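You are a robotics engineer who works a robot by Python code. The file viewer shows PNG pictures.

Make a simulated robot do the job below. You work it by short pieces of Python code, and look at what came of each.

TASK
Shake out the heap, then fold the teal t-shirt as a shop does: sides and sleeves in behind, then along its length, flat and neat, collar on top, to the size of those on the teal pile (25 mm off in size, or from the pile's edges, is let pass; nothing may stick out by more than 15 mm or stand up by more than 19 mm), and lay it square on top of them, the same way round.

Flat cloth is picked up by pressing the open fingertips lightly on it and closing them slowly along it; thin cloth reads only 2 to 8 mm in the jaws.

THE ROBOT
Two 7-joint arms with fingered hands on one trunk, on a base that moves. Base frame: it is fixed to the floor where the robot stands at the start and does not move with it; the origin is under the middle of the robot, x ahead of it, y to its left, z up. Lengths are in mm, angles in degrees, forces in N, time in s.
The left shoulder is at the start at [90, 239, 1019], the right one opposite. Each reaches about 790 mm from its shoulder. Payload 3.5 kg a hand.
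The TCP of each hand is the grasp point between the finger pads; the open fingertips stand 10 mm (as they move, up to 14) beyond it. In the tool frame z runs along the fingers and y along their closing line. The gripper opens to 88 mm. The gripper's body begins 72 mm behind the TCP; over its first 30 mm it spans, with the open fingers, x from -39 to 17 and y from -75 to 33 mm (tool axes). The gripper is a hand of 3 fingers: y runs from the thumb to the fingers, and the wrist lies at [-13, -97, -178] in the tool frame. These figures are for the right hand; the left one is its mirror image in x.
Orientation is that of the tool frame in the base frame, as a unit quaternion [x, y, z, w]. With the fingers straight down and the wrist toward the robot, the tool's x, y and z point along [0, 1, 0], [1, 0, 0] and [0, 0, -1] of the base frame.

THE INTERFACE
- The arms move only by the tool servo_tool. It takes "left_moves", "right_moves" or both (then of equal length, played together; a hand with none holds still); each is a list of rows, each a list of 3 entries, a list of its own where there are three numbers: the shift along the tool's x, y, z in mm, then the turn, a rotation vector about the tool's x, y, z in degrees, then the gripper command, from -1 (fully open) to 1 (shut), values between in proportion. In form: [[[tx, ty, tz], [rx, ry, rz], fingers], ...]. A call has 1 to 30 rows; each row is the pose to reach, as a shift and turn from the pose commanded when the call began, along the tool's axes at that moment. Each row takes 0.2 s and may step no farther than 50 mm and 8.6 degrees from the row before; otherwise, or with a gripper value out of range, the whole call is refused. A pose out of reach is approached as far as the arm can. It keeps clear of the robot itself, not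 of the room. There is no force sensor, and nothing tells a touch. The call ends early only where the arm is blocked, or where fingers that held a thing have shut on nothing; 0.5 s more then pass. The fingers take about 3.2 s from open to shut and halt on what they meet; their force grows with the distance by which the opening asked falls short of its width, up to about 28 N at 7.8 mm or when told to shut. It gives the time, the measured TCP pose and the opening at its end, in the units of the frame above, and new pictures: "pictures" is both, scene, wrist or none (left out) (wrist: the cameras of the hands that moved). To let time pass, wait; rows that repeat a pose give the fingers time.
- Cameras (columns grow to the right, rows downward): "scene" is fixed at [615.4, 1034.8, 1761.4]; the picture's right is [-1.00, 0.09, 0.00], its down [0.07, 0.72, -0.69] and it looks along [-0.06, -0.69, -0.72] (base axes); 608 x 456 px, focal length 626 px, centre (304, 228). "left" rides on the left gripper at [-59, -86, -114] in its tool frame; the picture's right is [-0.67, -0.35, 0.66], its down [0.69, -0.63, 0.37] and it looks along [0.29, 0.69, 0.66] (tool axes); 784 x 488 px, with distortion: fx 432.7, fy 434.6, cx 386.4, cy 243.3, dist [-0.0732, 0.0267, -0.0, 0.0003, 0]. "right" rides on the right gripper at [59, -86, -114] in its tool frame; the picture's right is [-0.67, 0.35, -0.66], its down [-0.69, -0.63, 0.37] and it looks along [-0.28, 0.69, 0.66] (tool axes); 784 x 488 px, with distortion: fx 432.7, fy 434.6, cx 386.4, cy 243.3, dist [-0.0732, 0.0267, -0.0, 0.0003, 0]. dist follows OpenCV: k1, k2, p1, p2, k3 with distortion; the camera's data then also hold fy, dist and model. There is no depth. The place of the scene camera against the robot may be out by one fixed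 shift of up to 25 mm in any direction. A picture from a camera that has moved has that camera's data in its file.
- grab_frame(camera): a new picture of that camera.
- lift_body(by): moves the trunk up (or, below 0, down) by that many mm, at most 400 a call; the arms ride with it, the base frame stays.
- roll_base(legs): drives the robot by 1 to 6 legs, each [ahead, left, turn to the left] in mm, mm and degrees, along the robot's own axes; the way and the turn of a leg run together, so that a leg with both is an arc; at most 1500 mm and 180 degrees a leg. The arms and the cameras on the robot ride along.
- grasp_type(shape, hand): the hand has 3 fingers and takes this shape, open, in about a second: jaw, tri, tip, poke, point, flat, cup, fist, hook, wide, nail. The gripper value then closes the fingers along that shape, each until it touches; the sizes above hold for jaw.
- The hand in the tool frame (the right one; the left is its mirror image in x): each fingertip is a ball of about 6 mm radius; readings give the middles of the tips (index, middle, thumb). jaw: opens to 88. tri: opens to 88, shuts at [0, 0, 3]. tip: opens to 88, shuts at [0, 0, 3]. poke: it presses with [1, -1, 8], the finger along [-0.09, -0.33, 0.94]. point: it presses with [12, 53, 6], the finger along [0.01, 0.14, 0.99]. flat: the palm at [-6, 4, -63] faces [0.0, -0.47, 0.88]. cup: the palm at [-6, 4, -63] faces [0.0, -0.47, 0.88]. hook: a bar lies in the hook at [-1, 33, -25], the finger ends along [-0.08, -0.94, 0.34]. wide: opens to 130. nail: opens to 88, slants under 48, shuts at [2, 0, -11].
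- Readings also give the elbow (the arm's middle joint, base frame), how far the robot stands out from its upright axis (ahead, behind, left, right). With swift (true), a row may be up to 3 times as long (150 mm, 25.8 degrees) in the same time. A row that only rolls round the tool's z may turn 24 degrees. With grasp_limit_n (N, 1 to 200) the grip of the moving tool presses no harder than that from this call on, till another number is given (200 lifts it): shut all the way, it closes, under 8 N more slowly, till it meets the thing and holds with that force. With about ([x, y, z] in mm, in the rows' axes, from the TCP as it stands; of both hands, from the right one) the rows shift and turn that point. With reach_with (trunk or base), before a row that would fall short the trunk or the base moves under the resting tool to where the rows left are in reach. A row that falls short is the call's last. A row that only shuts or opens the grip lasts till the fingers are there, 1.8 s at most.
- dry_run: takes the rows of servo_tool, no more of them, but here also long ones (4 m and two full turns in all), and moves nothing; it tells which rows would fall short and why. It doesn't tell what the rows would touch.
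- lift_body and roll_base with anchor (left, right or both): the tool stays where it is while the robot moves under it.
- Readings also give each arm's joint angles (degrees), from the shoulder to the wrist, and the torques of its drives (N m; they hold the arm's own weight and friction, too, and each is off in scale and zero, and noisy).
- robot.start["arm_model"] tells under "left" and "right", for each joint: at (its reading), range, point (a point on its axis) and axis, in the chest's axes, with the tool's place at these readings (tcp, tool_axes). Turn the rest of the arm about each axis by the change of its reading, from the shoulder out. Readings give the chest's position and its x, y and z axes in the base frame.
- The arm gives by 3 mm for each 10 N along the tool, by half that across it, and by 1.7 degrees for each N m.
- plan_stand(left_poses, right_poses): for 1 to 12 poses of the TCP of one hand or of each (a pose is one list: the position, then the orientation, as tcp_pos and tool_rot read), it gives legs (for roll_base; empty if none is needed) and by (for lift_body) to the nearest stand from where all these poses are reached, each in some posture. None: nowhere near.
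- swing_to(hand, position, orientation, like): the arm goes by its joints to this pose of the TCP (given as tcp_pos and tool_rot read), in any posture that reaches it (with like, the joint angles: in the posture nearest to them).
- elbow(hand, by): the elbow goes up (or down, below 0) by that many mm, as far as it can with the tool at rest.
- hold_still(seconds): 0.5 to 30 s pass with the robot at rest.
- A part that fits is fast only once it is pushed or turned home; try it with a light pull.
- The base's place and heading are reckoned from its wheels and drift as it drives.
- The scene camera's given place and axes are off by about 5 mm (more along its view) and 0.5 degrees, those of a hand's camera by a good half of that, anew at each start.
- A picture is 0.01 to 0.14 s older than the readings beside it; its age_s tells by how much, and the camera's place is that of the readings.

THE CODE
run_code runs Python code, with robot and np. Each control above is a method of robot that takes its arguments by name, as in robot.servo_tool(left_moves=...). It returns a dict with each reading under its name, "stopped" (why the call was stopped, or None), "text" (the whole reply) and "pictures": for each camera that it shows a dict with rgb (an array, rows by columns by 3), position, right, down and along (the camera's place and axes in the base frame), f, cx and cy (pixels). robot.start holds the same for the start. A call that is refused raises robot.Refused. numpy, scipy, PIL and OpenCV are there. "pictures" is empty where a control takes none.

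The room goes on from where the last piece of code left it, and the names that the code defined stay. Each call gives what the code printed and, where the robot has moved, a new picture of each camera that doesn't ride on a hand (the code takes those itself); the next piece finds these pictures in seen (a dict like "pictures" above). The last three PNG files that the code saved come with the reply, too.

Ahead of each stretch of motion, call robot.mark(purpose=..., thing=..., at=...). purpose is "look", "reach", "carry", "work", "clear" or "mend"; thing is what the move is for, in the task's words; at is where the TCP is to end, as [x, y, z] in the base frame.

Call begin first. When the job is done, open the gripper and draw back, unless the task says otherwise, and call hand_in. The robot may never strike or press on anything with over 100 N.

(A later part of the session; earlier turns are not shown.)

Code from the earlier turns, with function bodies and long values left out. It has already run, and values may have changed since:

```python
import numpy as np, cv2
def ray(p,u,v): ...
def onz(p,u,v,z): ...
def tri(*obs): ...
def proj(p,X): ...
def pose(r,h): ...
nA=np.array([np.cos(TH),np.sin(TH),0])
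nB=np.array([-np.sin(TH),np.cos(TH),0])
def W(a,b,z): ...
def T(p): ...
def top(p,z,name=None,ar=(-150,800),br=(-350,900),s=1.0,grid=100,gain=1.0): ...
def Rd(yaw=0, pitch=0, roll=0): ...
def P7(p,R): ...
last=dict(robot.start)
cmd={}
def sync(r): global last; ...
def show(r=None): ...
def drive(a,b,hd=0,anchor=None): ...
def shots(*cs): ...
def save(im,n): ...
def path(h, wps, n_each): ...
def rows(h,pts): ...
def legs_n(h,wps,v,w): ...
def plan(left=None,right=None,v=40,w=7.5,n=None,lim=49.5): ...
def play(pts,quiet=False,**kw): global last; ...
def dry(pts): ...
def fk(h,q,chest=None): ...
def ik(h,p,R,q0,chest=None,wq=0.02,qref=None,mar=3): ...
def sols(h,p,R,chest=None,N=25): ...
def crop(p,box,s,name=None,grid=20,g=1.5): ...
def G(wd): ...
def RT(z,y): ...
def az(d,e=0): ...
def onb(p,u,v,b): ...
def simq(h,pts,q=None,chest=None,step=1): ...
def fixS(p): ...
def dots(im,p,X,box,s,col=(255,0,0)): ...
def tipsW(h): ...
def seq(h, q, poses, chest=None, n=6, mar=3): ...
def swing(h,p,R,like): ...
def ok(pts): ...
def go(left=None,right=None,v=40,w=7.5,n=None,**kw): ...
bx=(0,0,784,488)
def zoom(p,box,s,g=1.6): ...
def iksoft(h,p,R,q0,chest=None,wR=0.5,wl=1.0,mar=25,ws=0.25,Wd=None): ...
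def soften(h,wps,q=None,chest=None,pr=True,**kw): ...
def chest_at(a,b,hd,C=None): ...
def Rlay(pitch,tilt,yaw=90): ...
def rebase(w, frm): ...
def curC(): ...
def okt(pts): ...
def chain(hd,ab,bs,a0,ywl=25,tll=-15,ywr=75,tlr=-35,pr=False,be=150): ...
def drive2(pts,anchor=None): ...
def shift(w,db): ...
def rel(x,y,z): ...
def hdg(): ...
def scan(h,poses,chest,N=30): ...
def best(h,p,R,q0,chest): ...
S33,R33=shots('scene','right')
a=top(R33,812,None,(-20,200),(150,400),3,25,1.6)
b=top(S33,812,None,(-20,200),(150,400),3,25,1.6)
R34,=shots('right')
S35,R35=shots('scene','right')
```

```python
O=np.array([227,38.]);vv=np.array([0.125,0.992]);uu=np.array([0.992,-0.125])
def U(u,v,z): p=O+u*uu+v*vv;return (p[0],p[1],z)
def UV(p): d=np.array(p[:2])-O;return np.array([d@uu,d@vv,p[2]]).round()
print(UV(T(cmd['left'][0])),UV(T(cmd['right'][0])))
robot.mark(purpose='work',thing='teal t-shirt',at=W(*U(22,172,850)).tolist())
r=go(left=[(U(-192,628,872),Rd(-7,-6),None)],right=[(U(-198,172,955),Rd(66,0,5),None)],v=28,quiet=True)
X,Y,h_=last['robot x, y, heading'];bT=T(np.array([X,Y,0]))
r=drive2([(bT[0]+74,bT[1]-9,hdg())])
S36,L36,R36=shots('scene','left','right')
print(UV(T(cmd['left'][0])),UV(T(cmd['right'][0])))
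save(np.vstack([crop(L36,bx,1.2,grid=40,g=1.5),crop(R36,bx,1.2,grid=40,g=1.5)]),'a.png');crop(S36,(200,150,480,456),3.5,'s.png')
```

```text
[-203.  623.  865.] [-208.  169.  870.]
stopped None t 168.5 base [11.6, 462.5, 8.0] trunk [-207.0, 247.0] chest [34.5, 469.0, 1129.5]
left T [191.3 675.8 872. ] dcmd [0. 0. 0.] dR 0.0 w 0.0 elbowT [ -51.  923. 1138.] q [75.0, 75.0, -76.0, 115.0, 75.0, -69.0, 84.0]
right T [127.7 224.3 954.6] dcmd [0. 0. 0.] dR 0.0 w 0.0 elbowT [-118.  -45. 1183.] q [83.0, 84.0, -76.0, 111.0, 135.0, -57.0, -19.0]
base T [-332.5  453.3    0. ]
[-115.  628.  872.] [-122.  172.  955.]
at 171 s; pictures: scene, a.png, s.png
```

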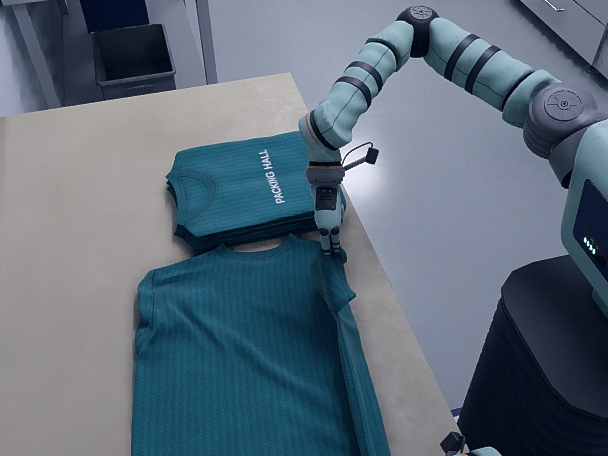

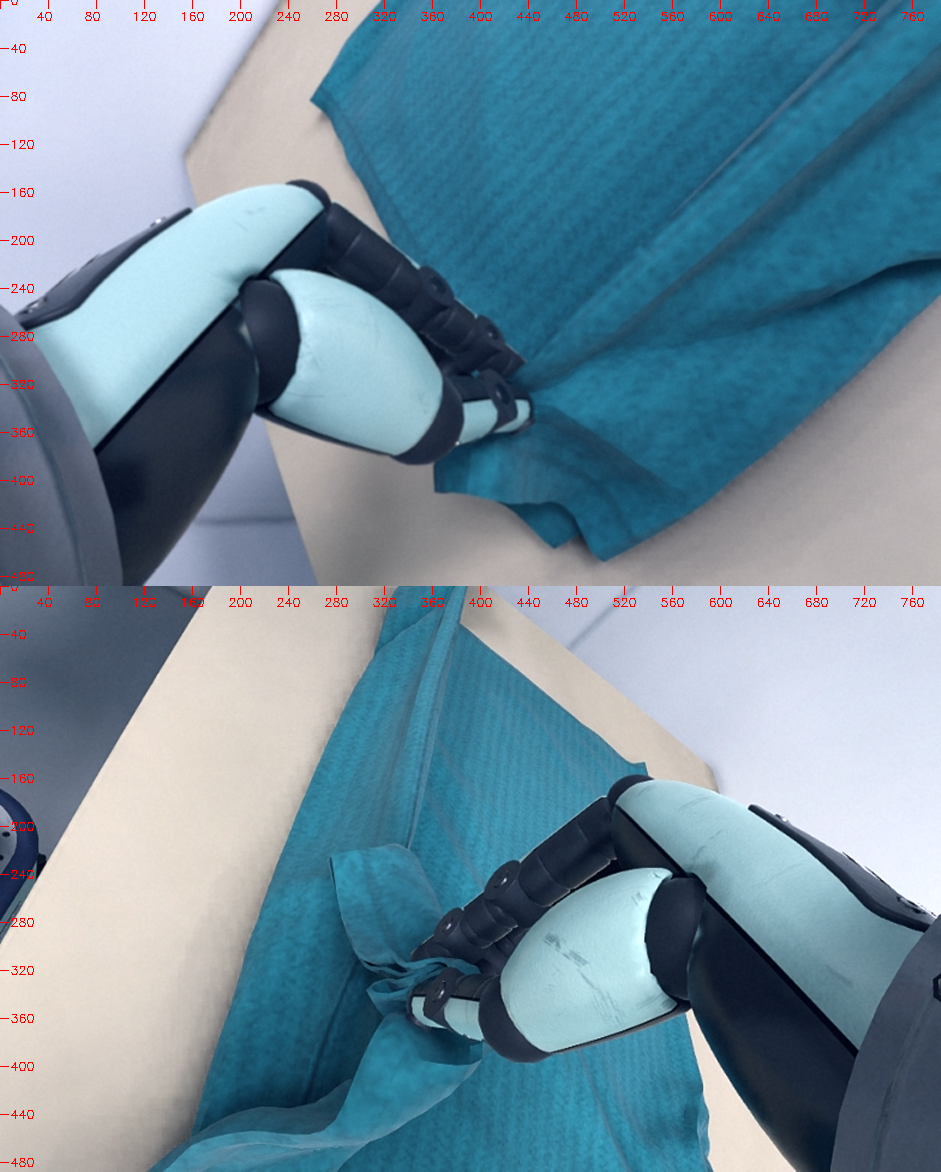

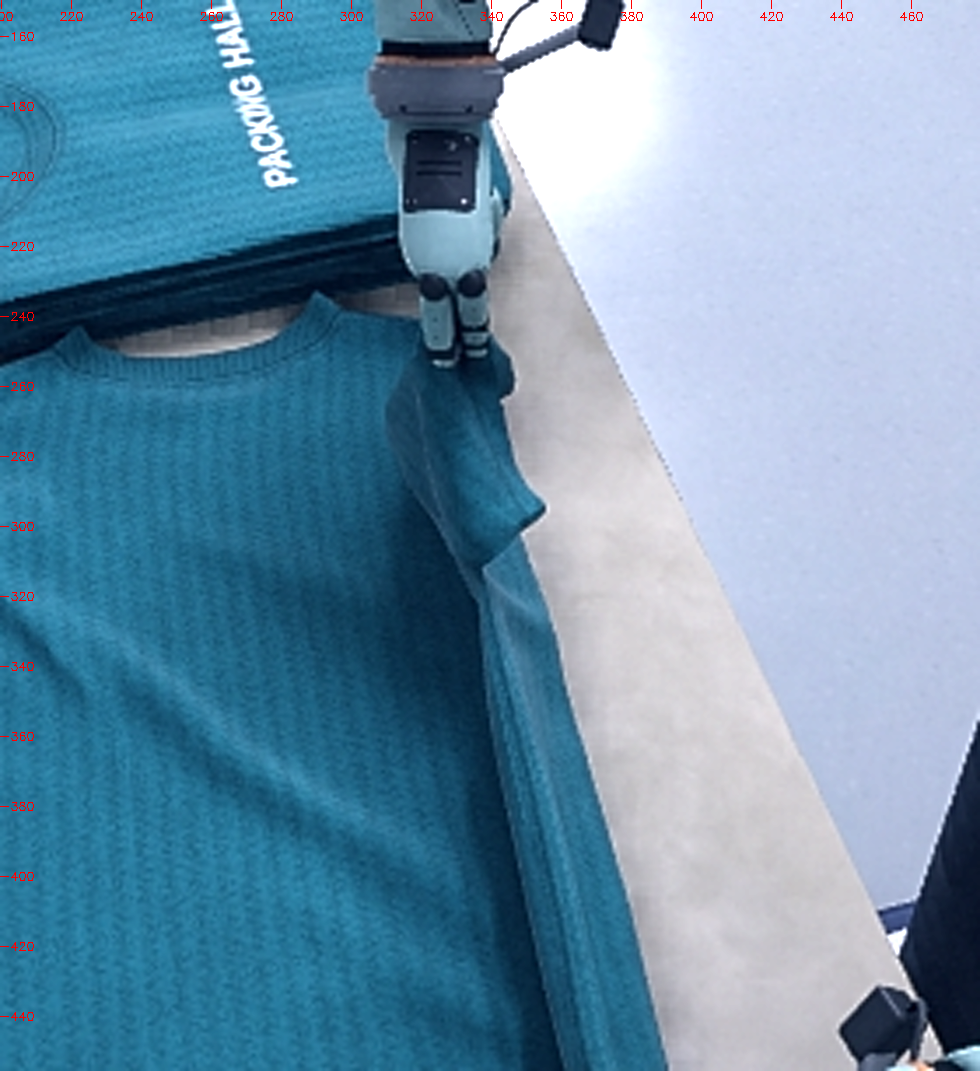

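```python
for tl in [22,12,0]:
    pl=plan(left=[(U(-90,628,862),Rd(-7,-18),None),(U(-70,628,838),Rd(-7,-30),None)],right=[(U(-45,170,935),Rd(62,0,5+tl/3),None),(U(15,168,860),Rd(58,-tl/2,tl),None)],v=25)
    t=okt(pl);print(tl,t)
    if t=='OK': r=play(pl);break
S37,L37,R37=shots('scene','left','right')
def topU(p,z,name=None,ur=(-250,300),vr=(-40,720),s=1.6,gain=1.4,lines=(-135,0,135)):
    Uu,Vv=np.meshgrid(np.arange(ur[1],ur[0],-1/s),np.arange(vr[1],vr[0],-1/s),indexing='ij')
    ab_=O+Uu[...,None]*uu+Vv[...,None]*vv
    X=(ab_[...,0:1]+425)*nA+ab_[...,1:2]*nB+np.array([0,0,z]);X=X.reshape(-1,3)
    uv=proj(p,X);dd=X-p['position'];uv[(dd@p['along']<0.55*np.linalg.norm(dd,axis=1))]=-10
    uv=uv.reshape(Uu.shape+(2,)).astype(np.float32)
    im=np.clip(cv2.remap(p['rgb'],uv[...,0],uv[...,1],cv2.INTER_CUBIC)*float(gain),0,255).astype(np.uint8);ov=im.copy()
    for a in range(-400,400,50): cv2.line(ov,(0,int((ur[1]-a)*s)),(9999,int((ur[1]-a)*s)),(255,255,0),1)
    for b in range(-100,900,50): cv2.line(ov,(int((vr[1]-b)*s),0),(int((vr[1]-b)*s),9999),(255,255,0),1)
    im=cv2.addWeighted(im,.82,ov,.18,0)
    for a in lines: cv2.line(im,(0,int((ur[1]-a)*s)),(9999,int((ur[1]-a)*s)),(255,60,60),1)
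    for a in range(-400,400,50): cv2.putText(im,str(a),(2,int((ur[1]-a)*s)-2),0,.45,(255,255,0),1)
    for b in range(-100,900,50): cv2.putText(im,str(b),(int((vr[1]-b)*s)+2,12),0,.45,(255,255,0),1)
    if name: save(im,name)
    return im
topU(S37,808,'s.png')
save(np.vstack([crop(L37,bx,1.2,grid=40,g=1.5),crop(R37,bx,1.2,grid=40,g=1.5)]),'a.png')
topU(L37,808,'b.png')
```

```text
22 OK
stopped None t 176.2 base [11.3, 462.5, 8.0] trunk [-207.0, 247.0] chest [34.2, 469.2, 1129.2]
left T [235.4 670.2 838.3] dcmd [-0.8  0.3  0.3] dR 0.2 w 0.0 elbowT [  13.  847. 1115.] q [82.0, 56.0, -80.0, 79.0, 109.0, -83.0, 60.0]
right T [262.5 202.7 860.3] dcmd [-0.4 -0.2  0.3] dR 0.1 w 0.0 elbowT [   7.   89. 1084.] q [79.0, 44.0, -66.0, 40.0, 146.0, -94.0, -17.0]
at 178 s; pictures: scene, s.png, a.png, b.png
```

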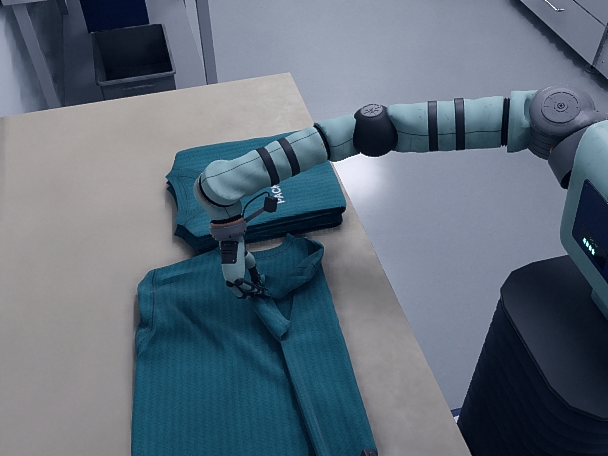

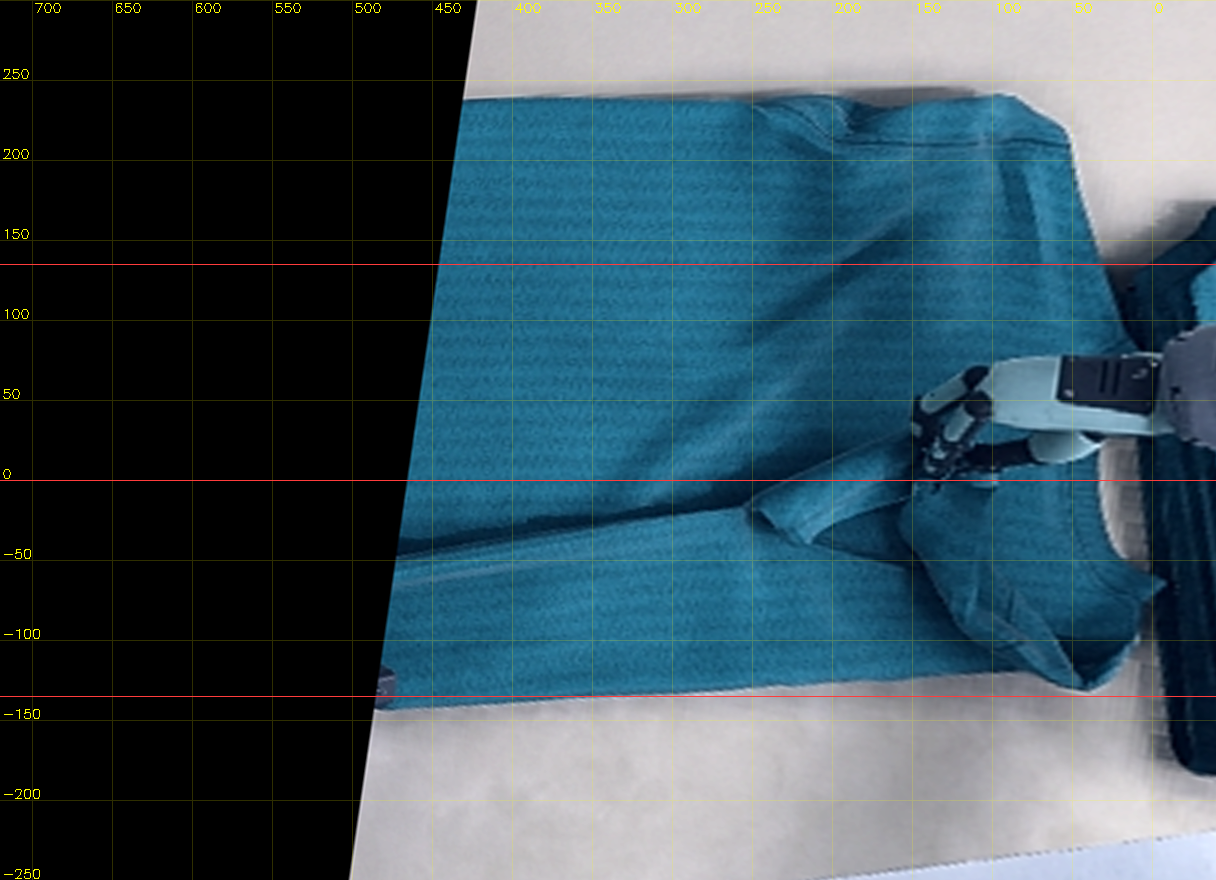

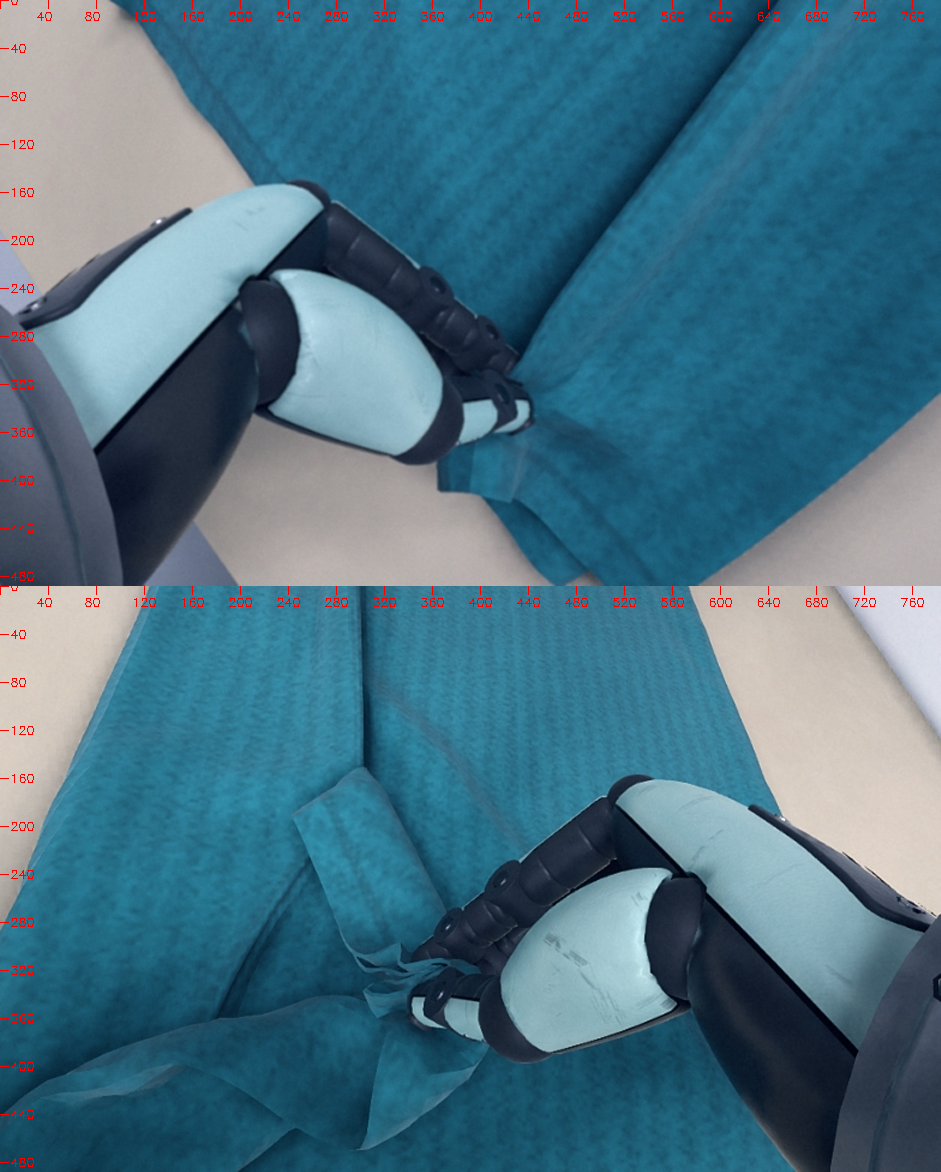

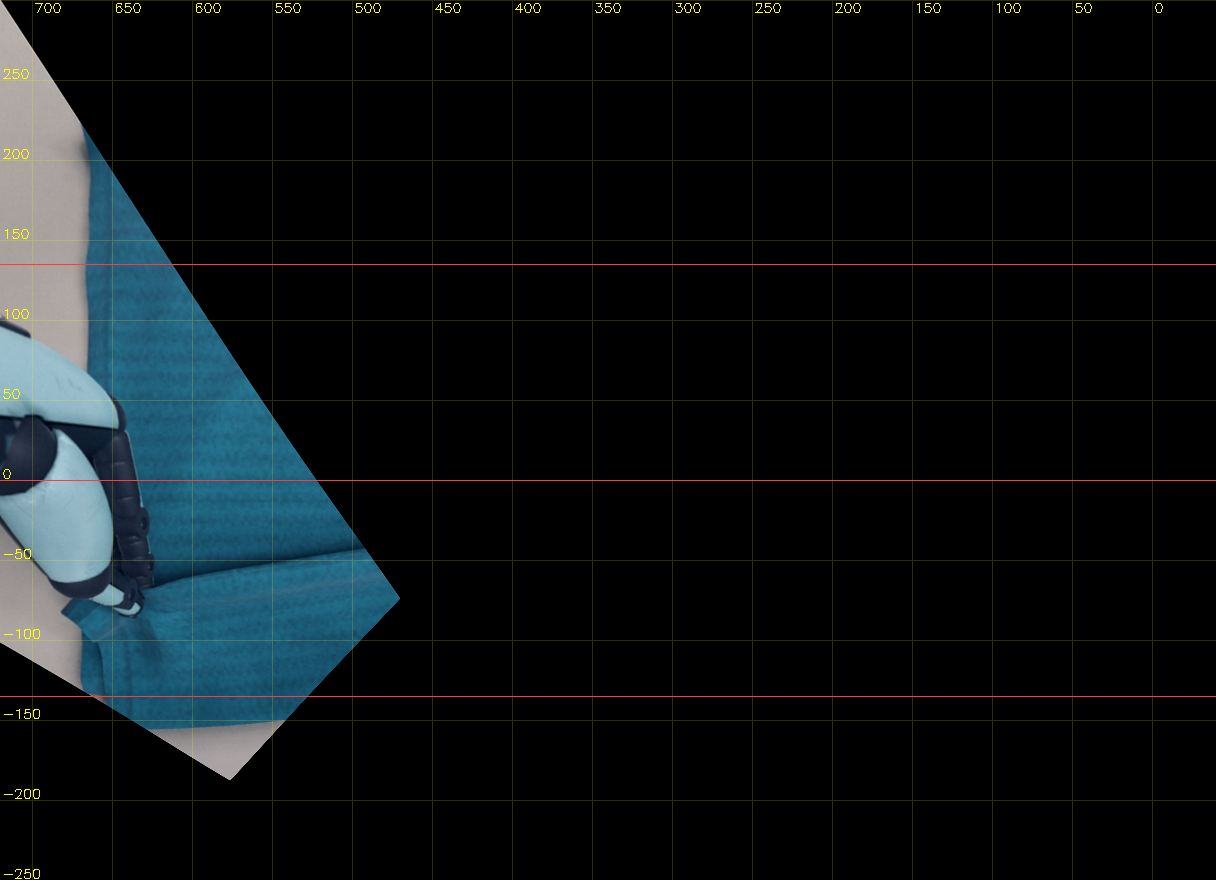

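```python
r=go(left=[(U(-45,626,845),Rd(-7,-32),None),(U(-34,625,826),Rd(-7,-35),None)],right=[(U(18,195,858),None,None),(U(28,208,835),Rd(58,-10,20),None)],n=[2,2])
S38,L38,R38=shots('scene','left','right')
topU(S38,810,'s.png')
save(np.vstack([crop(L38,bx,1.2,grid=40,g=1.5),crop(R38,bx,1.2,grid=40,g=1.5)]),'a.png')
save(np.hstack([topU(L38,810,None,vr=(400,720)),topU(R38,810,None,vr=(100,720))]),'b.png')
```

```text
stopped None t 183.4 base [11.3, 462.5, 8.0] trunk [-207.0, 247.0] chest [34.7, 469.3, 1129.7]
left T [271.4 662.4 826.1] dcmd [-0.1  0.2  0.1] dR 0.2 w 0.0 elbowT [  38.  792. 1097.] q [83.0, 44.0, -79.0, 56.0, 116.0, -89.0, 51.0]
right T [281.1 241.8 834.3] dcmd [ 0.1  1.  -0.7] dR 0.3 w 0.0 elbowT [  20.  130. 1067.] q [79.0, 35.0, -62.0, 32.0, 138.0, -91.0, -20.0]
at 185 s; pictures: scene, s.png, a.png, b.png
```

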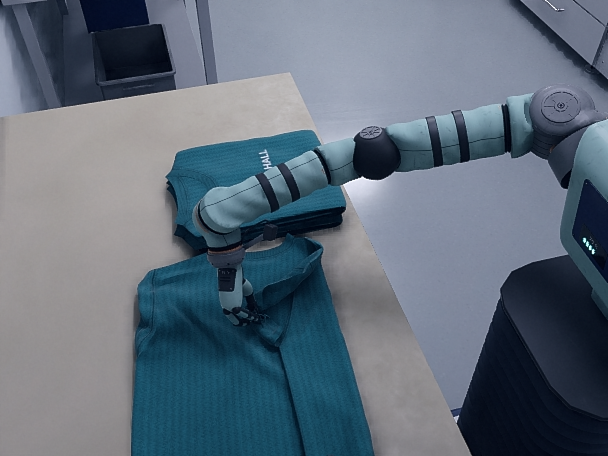

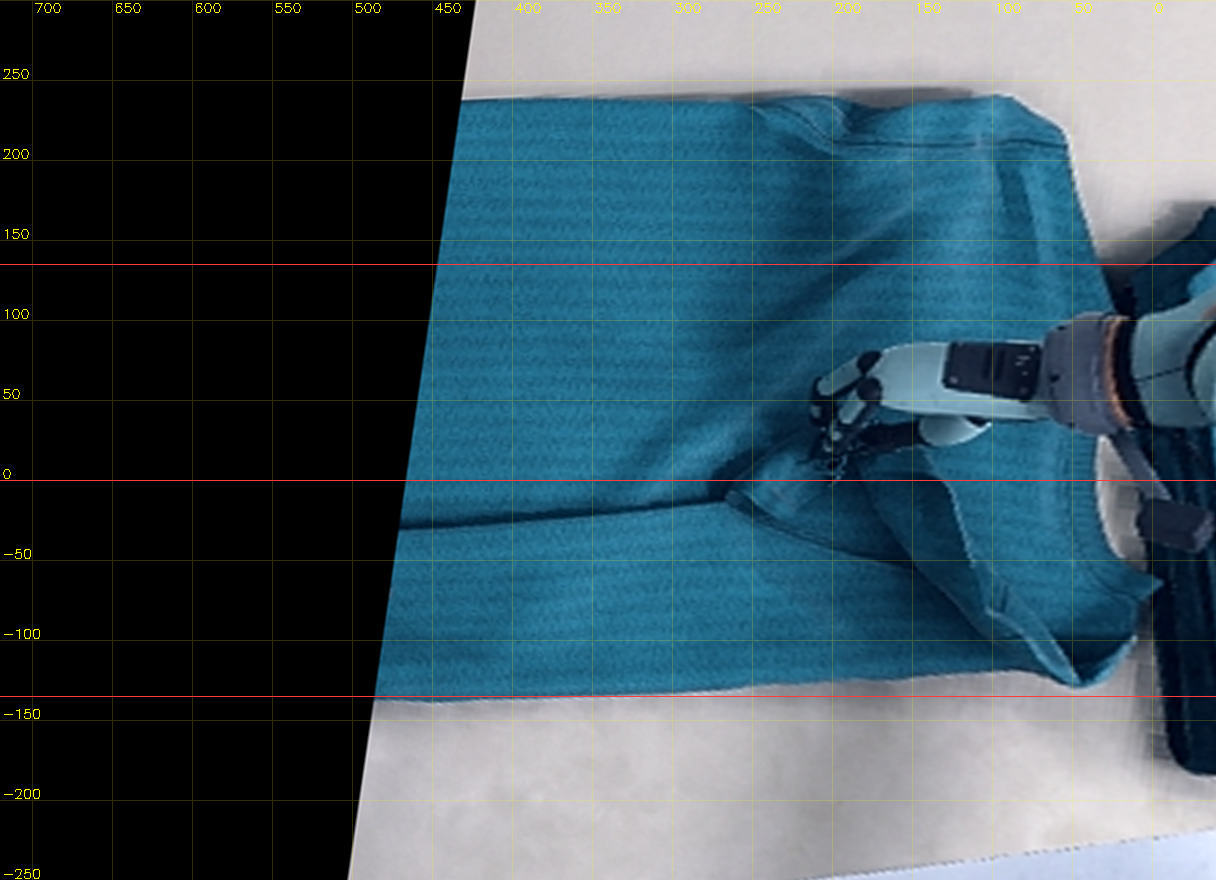

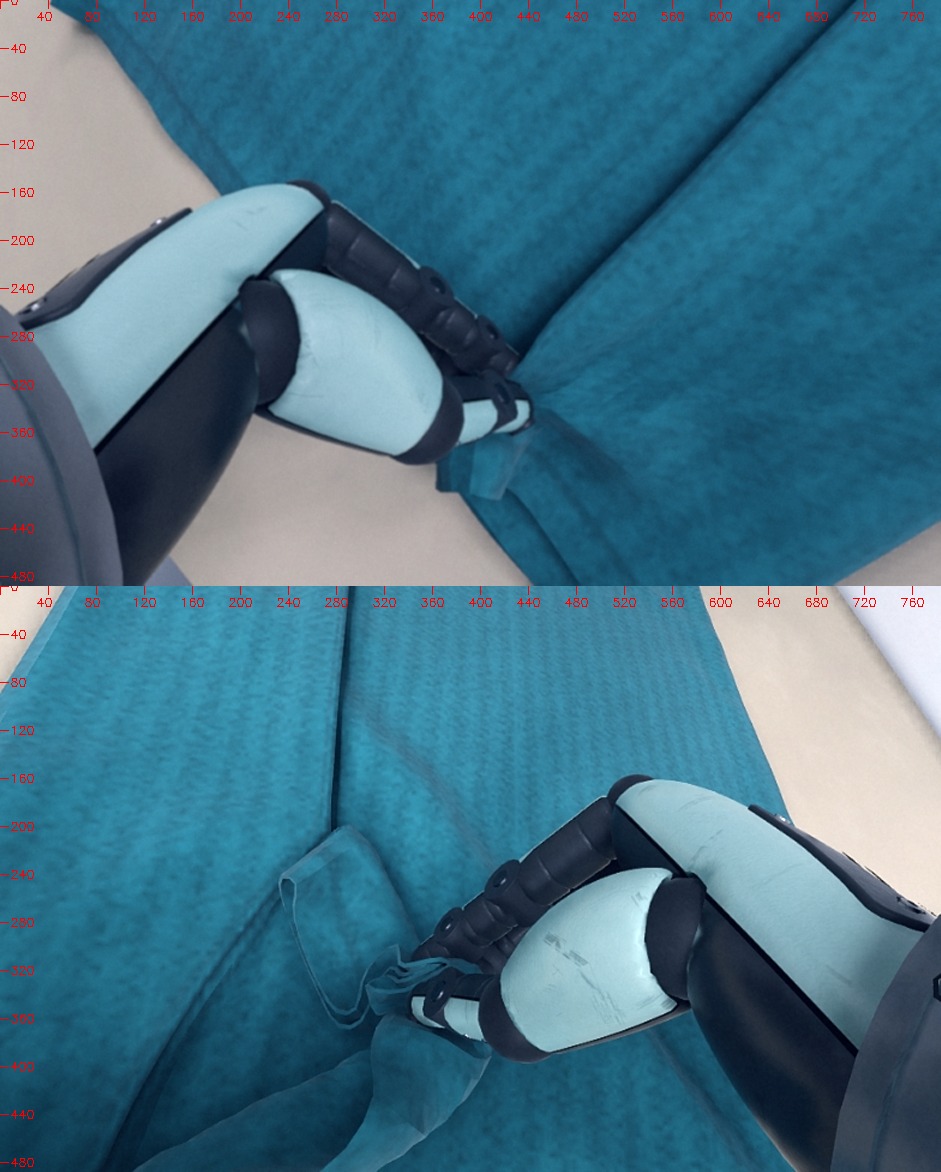

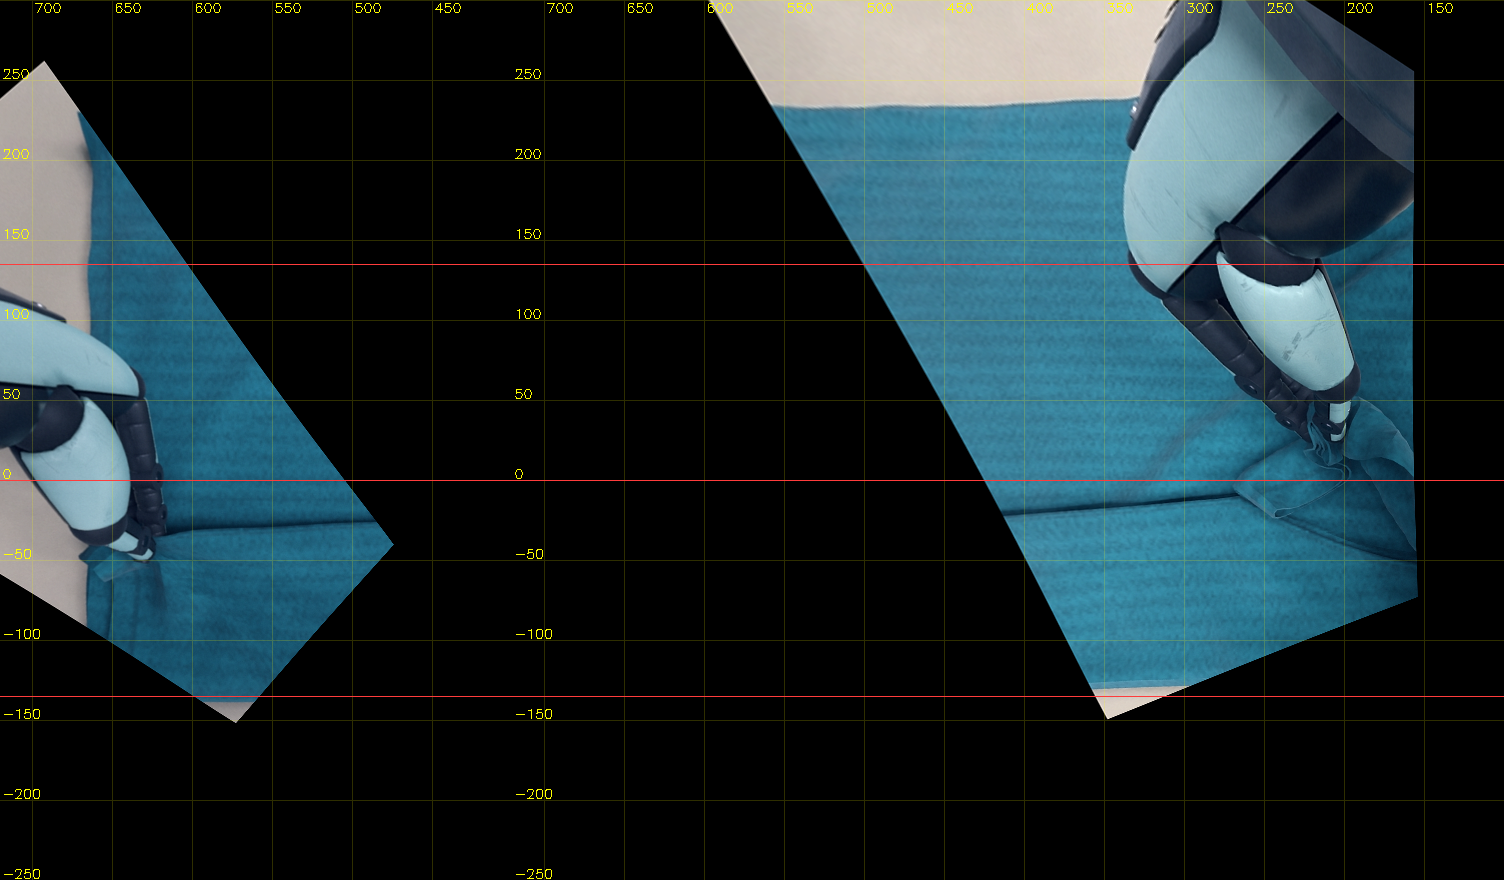

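```python
robot.mark(purpose='clear',thing='teal t-shirt',at=W(*U(-40,150,930)).tolist())
r=go(left=[(None,None,G(30))],right=[(None,None,G(40))],n=[1],quiet=True)
r=go(left=[(U(-12,625,828),Rd(-7,-30),G(36)),(U(0,628,860),Rd(-7,-18),G(40)),(U(0,640,940),Rd(-7,-8),G(40))],
     right=[(U(42,206,842),Rd(55,-6,14),G(42)),(U(45,195,880),Rd(45,-4,8),G(42)),(U(-70,95,950),Rd(10,-6,0),G(42))],n=[2,2,5])
S39,L39,R39=shots('scene','left','right')
topU(S39,810,'s.png')
save(np.vstack([crop(L39,bx,1.2,grid=40,g=1.5),crop(R39,bx,1.2,grid=40,g=1.5)]),'a.png')
crop(S39,(200,200,380,380),6,'b.png',g=1.8)
```

```text
stopped None t 190.8 base [11.3, 462.5, 8.0] trunk [-207.0, 247.0] chest [34.2, 468.8, 1128.5]
left T [305.5 672.8 941.1] dcmd [-1.5 -0.3  1.1] dR 0.1 w 39.0 elbowT [   2.  865. 1157.] q [88.0, 62.0, -76.0, 84.0, 96.0, -72.0, 61.0]
right T [168.1 142.  949.9] dcmd [-1.5  0.8 -0.1] dR 0.1 w 41.1 elbowT [-138.  -52. 1190.] q [83.0, 89.0, -76.0, 115.0, 94.0, -63.0, 58.0]
at 191 s; pictures: scene, s.png, a.png, b.png
```

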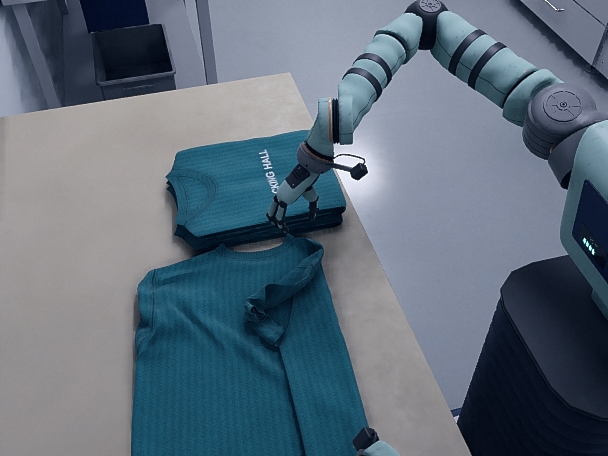

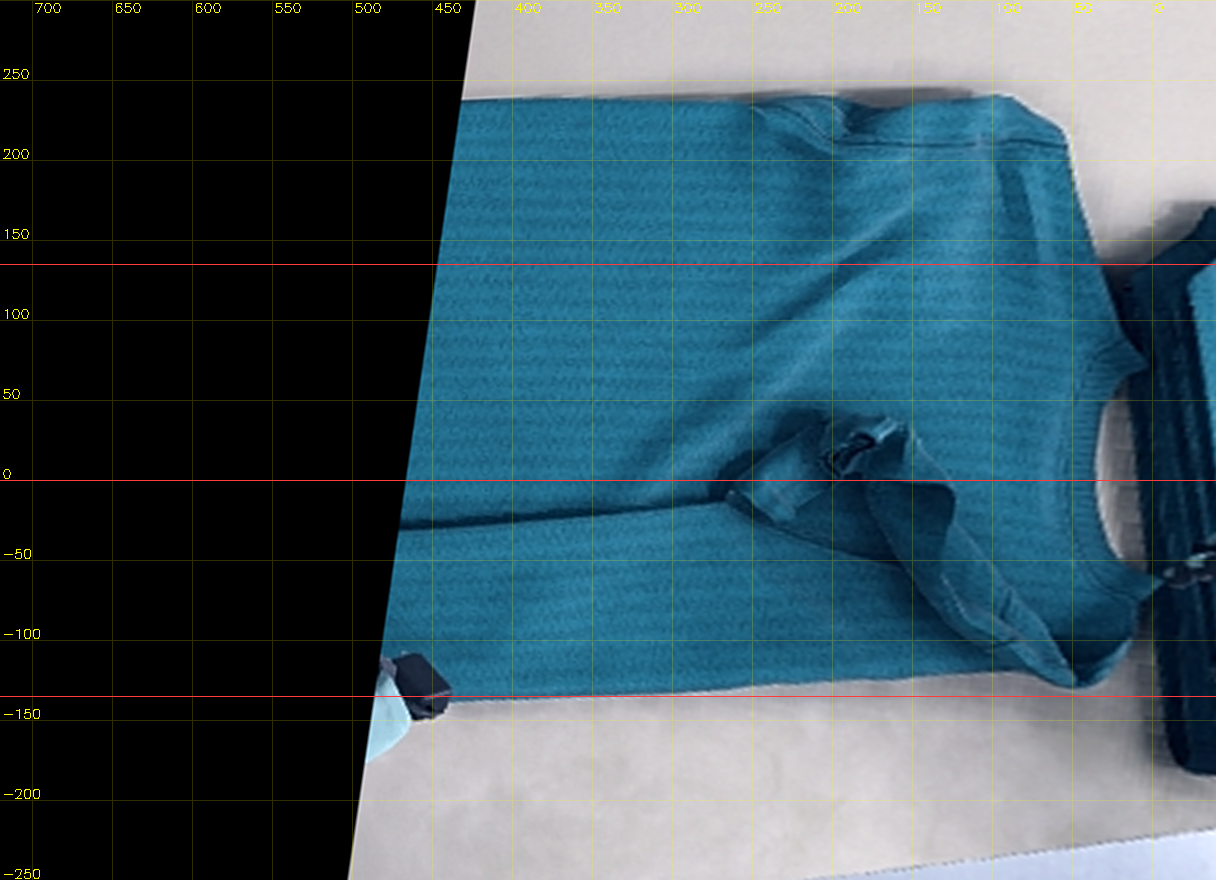

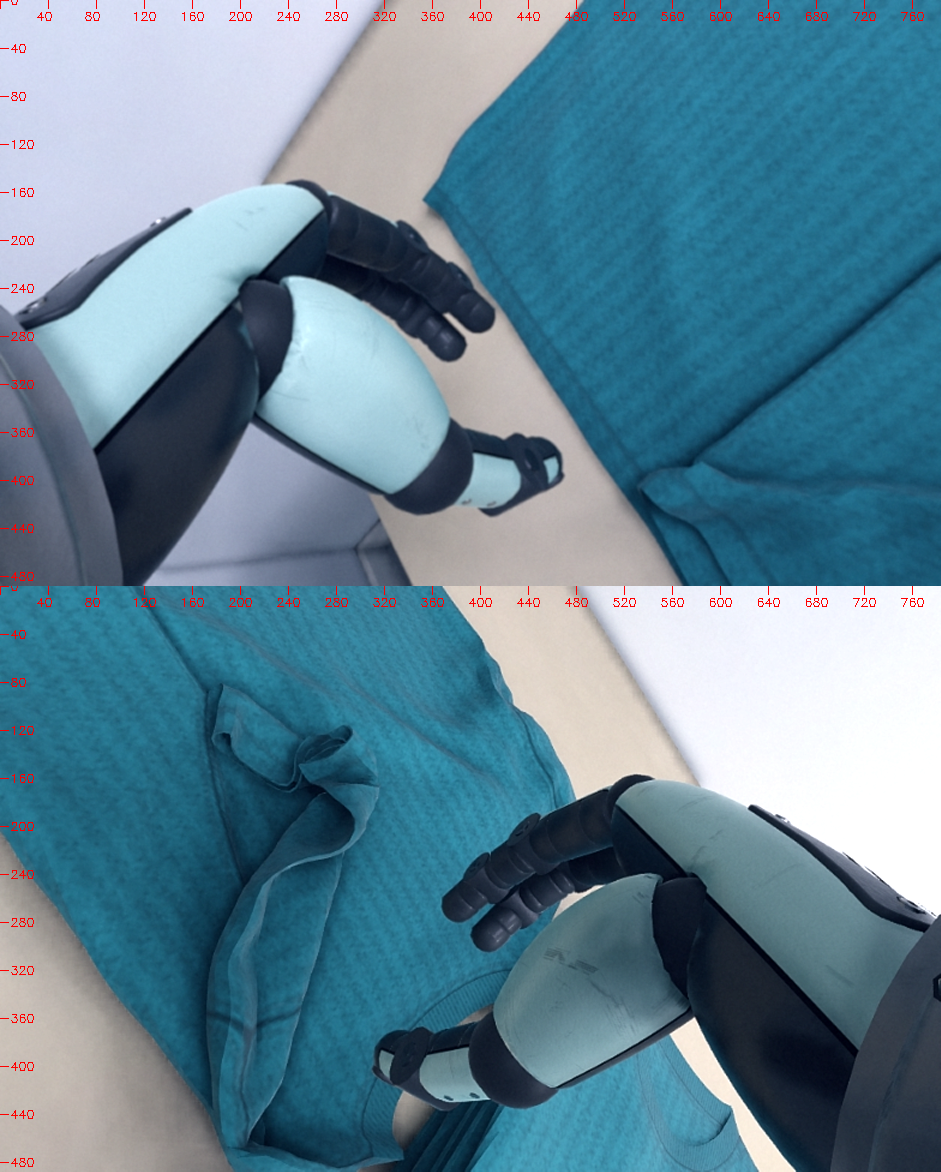

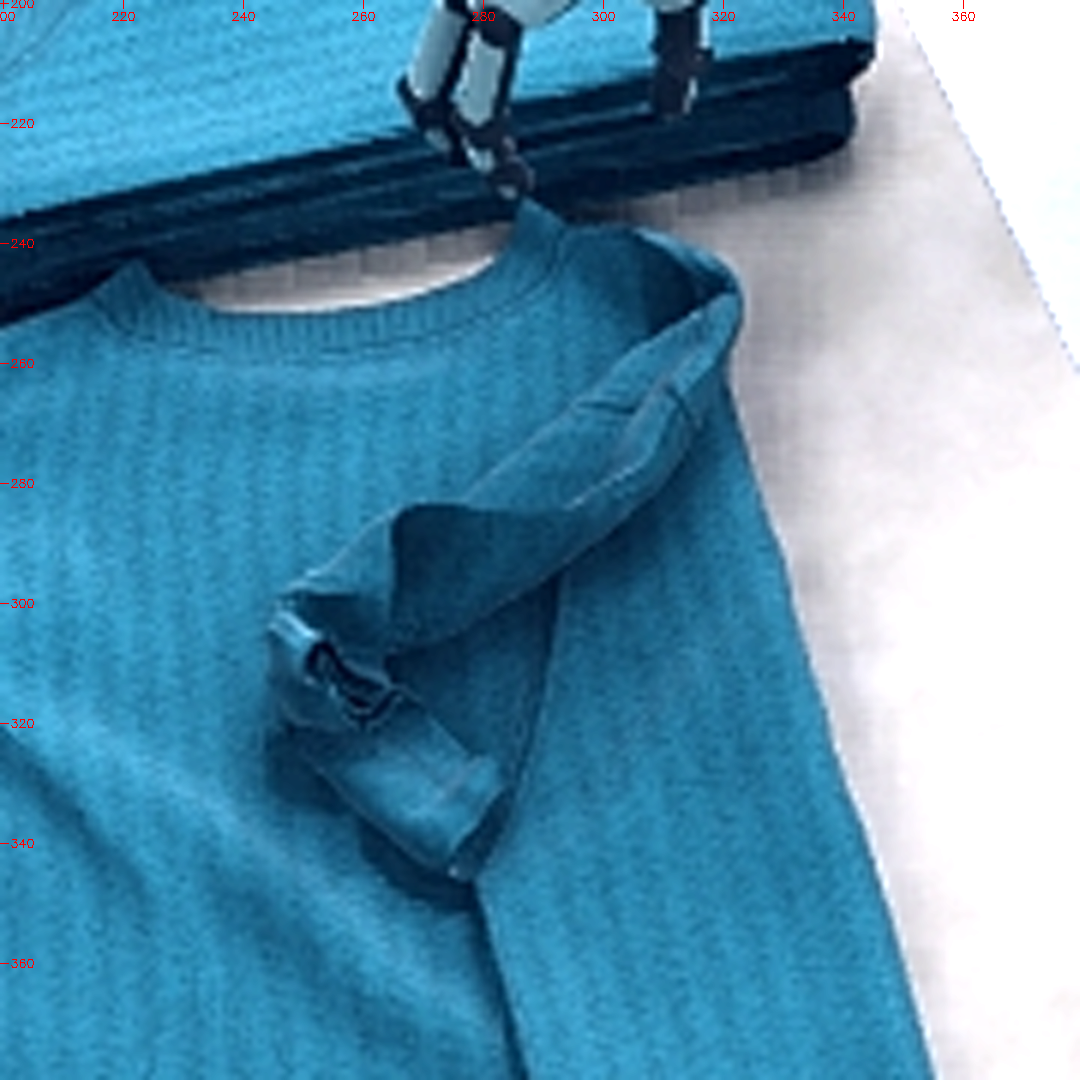

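```python
crop(R39,(150,60,360,488),3,'a.png',g=1.7)
def uvz(*obs):
    x,e=tri(*obs);return UV(T(x)).tolist(),e
for nm,a,b in [('tipseam',(311,264),(190,366)),('wall-foot seam',(296,266),(245,355)),('wall kink',(267,284),(298,205)),('cuff top',(245,303),(290,118)),('cuff low',(282,327),(190,124)),('armpit',(277,345),(183,83)),('corner',(322,248),(205,470)),('neck',(287,233),(335,478))]:
    print(nm,uvz((S39,*a),(R39,*b)))
```

```text
tipseam ([-97.0, 109.0, 836.0], [2.0, 2.0])
wall-foot seam ([-68.0, 96.0, 822.0], [0.2, 0.2])
wall kink ([-4.0, 156.0, 853.0], [2.3, 2.3])
cuff top ([33.0, 204.0, 856.0], [6.4, 6.4])
cuff low ([-22.0, 235.0, 824.0], [2.3, 2.3])
armpit ([-8.0, 266.0, 817.0], [3.5, 3.5])
corner ([-122.0, 65.0, 833.0], [2.6, 2.6])
neck ([-62.0, 0.0, 816.0], [0.2, 0.2])
at 191 s; pictures: a.png
```

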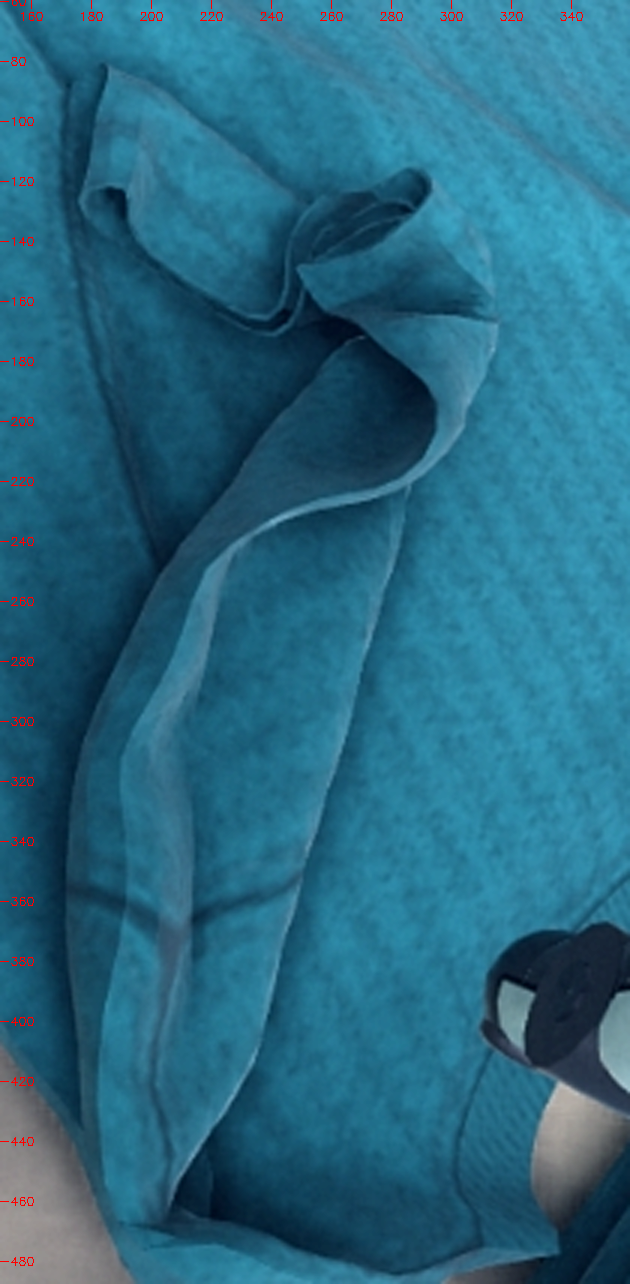

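```python
robot.mark(purpose='work',thing='teal t-shirt',at=W(*U(0,55,819)).tolist())
Rs=Rd(31,1)
r=go(right=[(U(-82,152,880),Rs,G(62)),(U(-82,155,822),Rs,G(62)),(U(-45,110,819),Rs,None),(U(-2,55,819),Rs,None),(U(0,60,870),Rs,None),(U(-20,130,930),Rd(10,-5),G(50))],n=[3,3,3,3,2,3])
S40,R40=shots('scene','right')
crop(R40,bx,1.5,'a.png',grid=40,g=1.6)
crop(S40,(200,200,380,380),6,'b.png',g=1.8)
```

```text
stopped None t 195.4 base [11.3, 462.5, 8.0] trunk [-207.0, 247.0] chest [34.1, 469.0, 1129.5]
left T [305.6 673.1 941.1] dcmd [-1.5 -0.   1.1] dR 0.1 w 39.0 elbowT [1.000e+00 8.660e+02 1.158e+03] q [88.0, 62.0, -76.0, 84.0, 96.0, -72.0, 61.0]
right T [223.4 170.5 929.6] dcmd [-0.2  1.1 -0.4] dR 0.2 w 51.0 elbowT [ -84.  -23. 1181.] q [88.0, 77.0, -83.0, 103.0, 91.0, -60.0, 58.0]
at 195 s; pictures: scene, a.png, b.png
```

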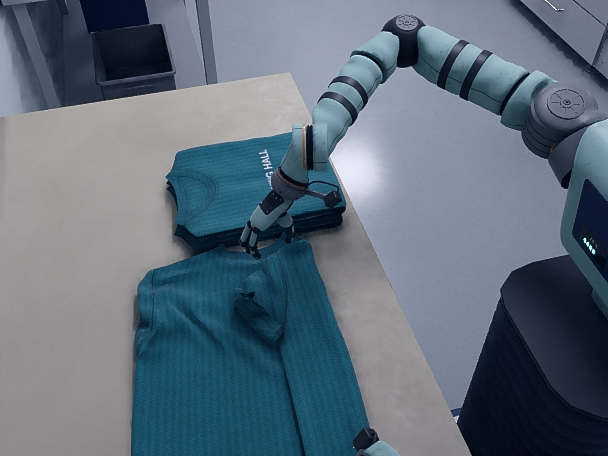

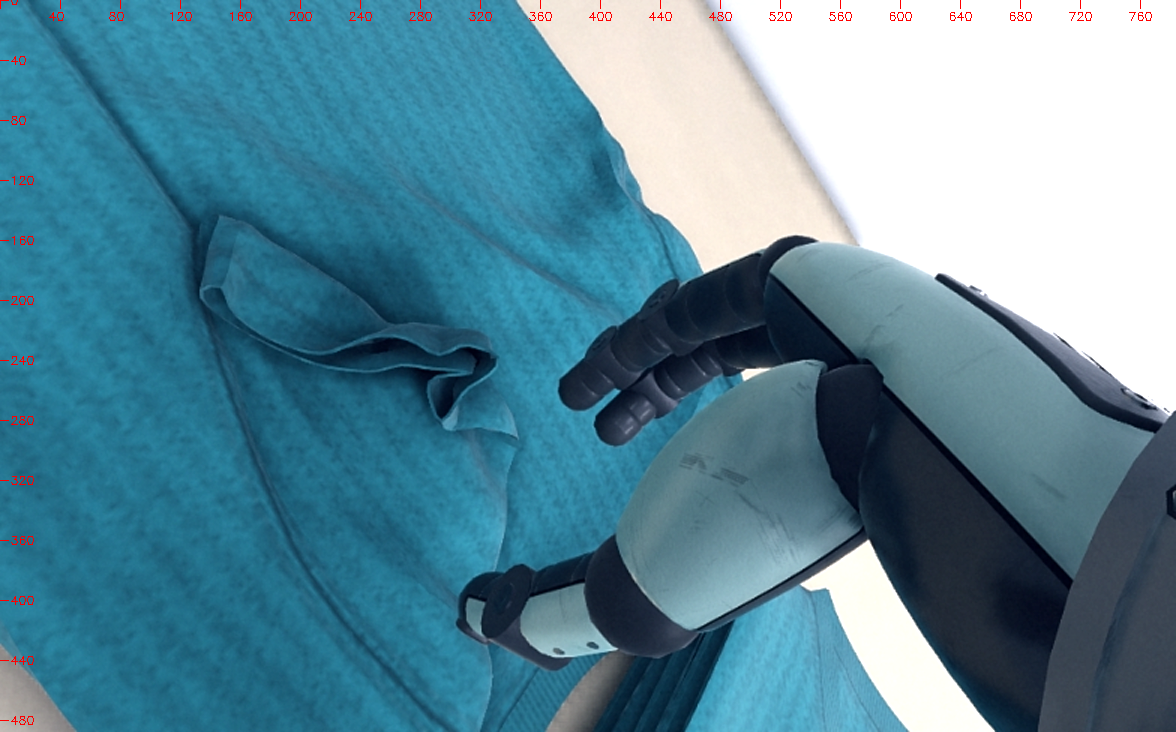

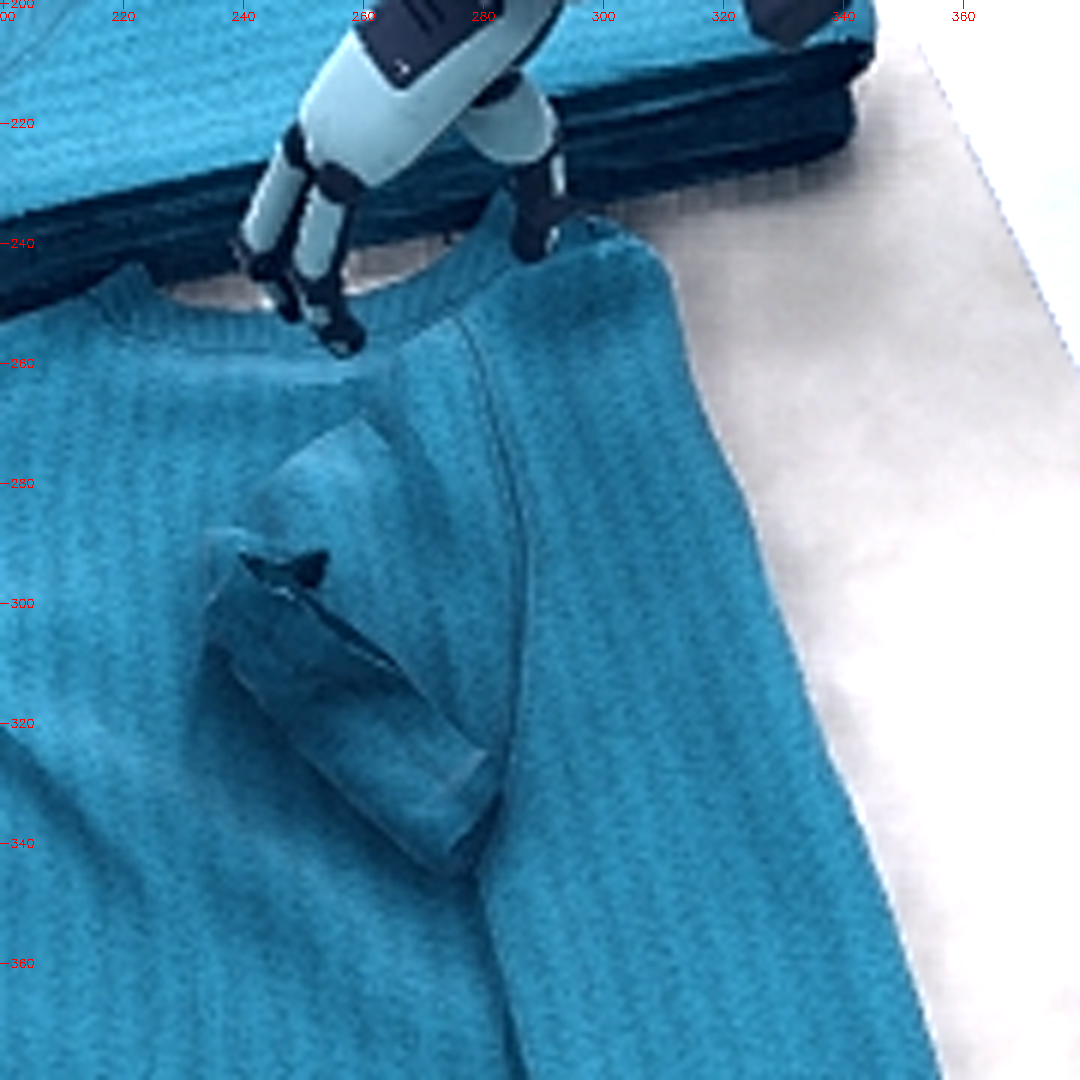

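```python
for nm,a,b in [('cuff low',(281,325),(140,192)),('armpit crease',(276,345),(146,143)),('cuff mid',(250,300),(265,240)),('cuff top',(240,292),(328,236)),('crease top',(235,308),(285,215)),('pleat',(253,292),(295,283))]:
    print(nm,uvz((S40,*a),(R40,*b)))
save(np.hstack([topU(S40,815,None,(-200,260),(-40,400),1.7),topU(R40,815,None,(-200,260),(-40,400),1.7)]),'s.png')
```

```text
cuff low ([-23.0, 234.0, 826.0], [0.6, 0.6])
armpit crease ([-5.0, 264.0, 814.0], [4.3, 4.3])
cuff mid ([24.0, 179.0, 832.0], [5.1, 5.1])
cuff top ([45.0, 165.0, 849.0], [1.0, 1.0])
crease top ([53.0, 187.0, 823.0], [6.1, 6.1])
pleat ([22.0, 152.0, 828.0], [1.3, 1.3])
at 195 s; pictures: s.png
```

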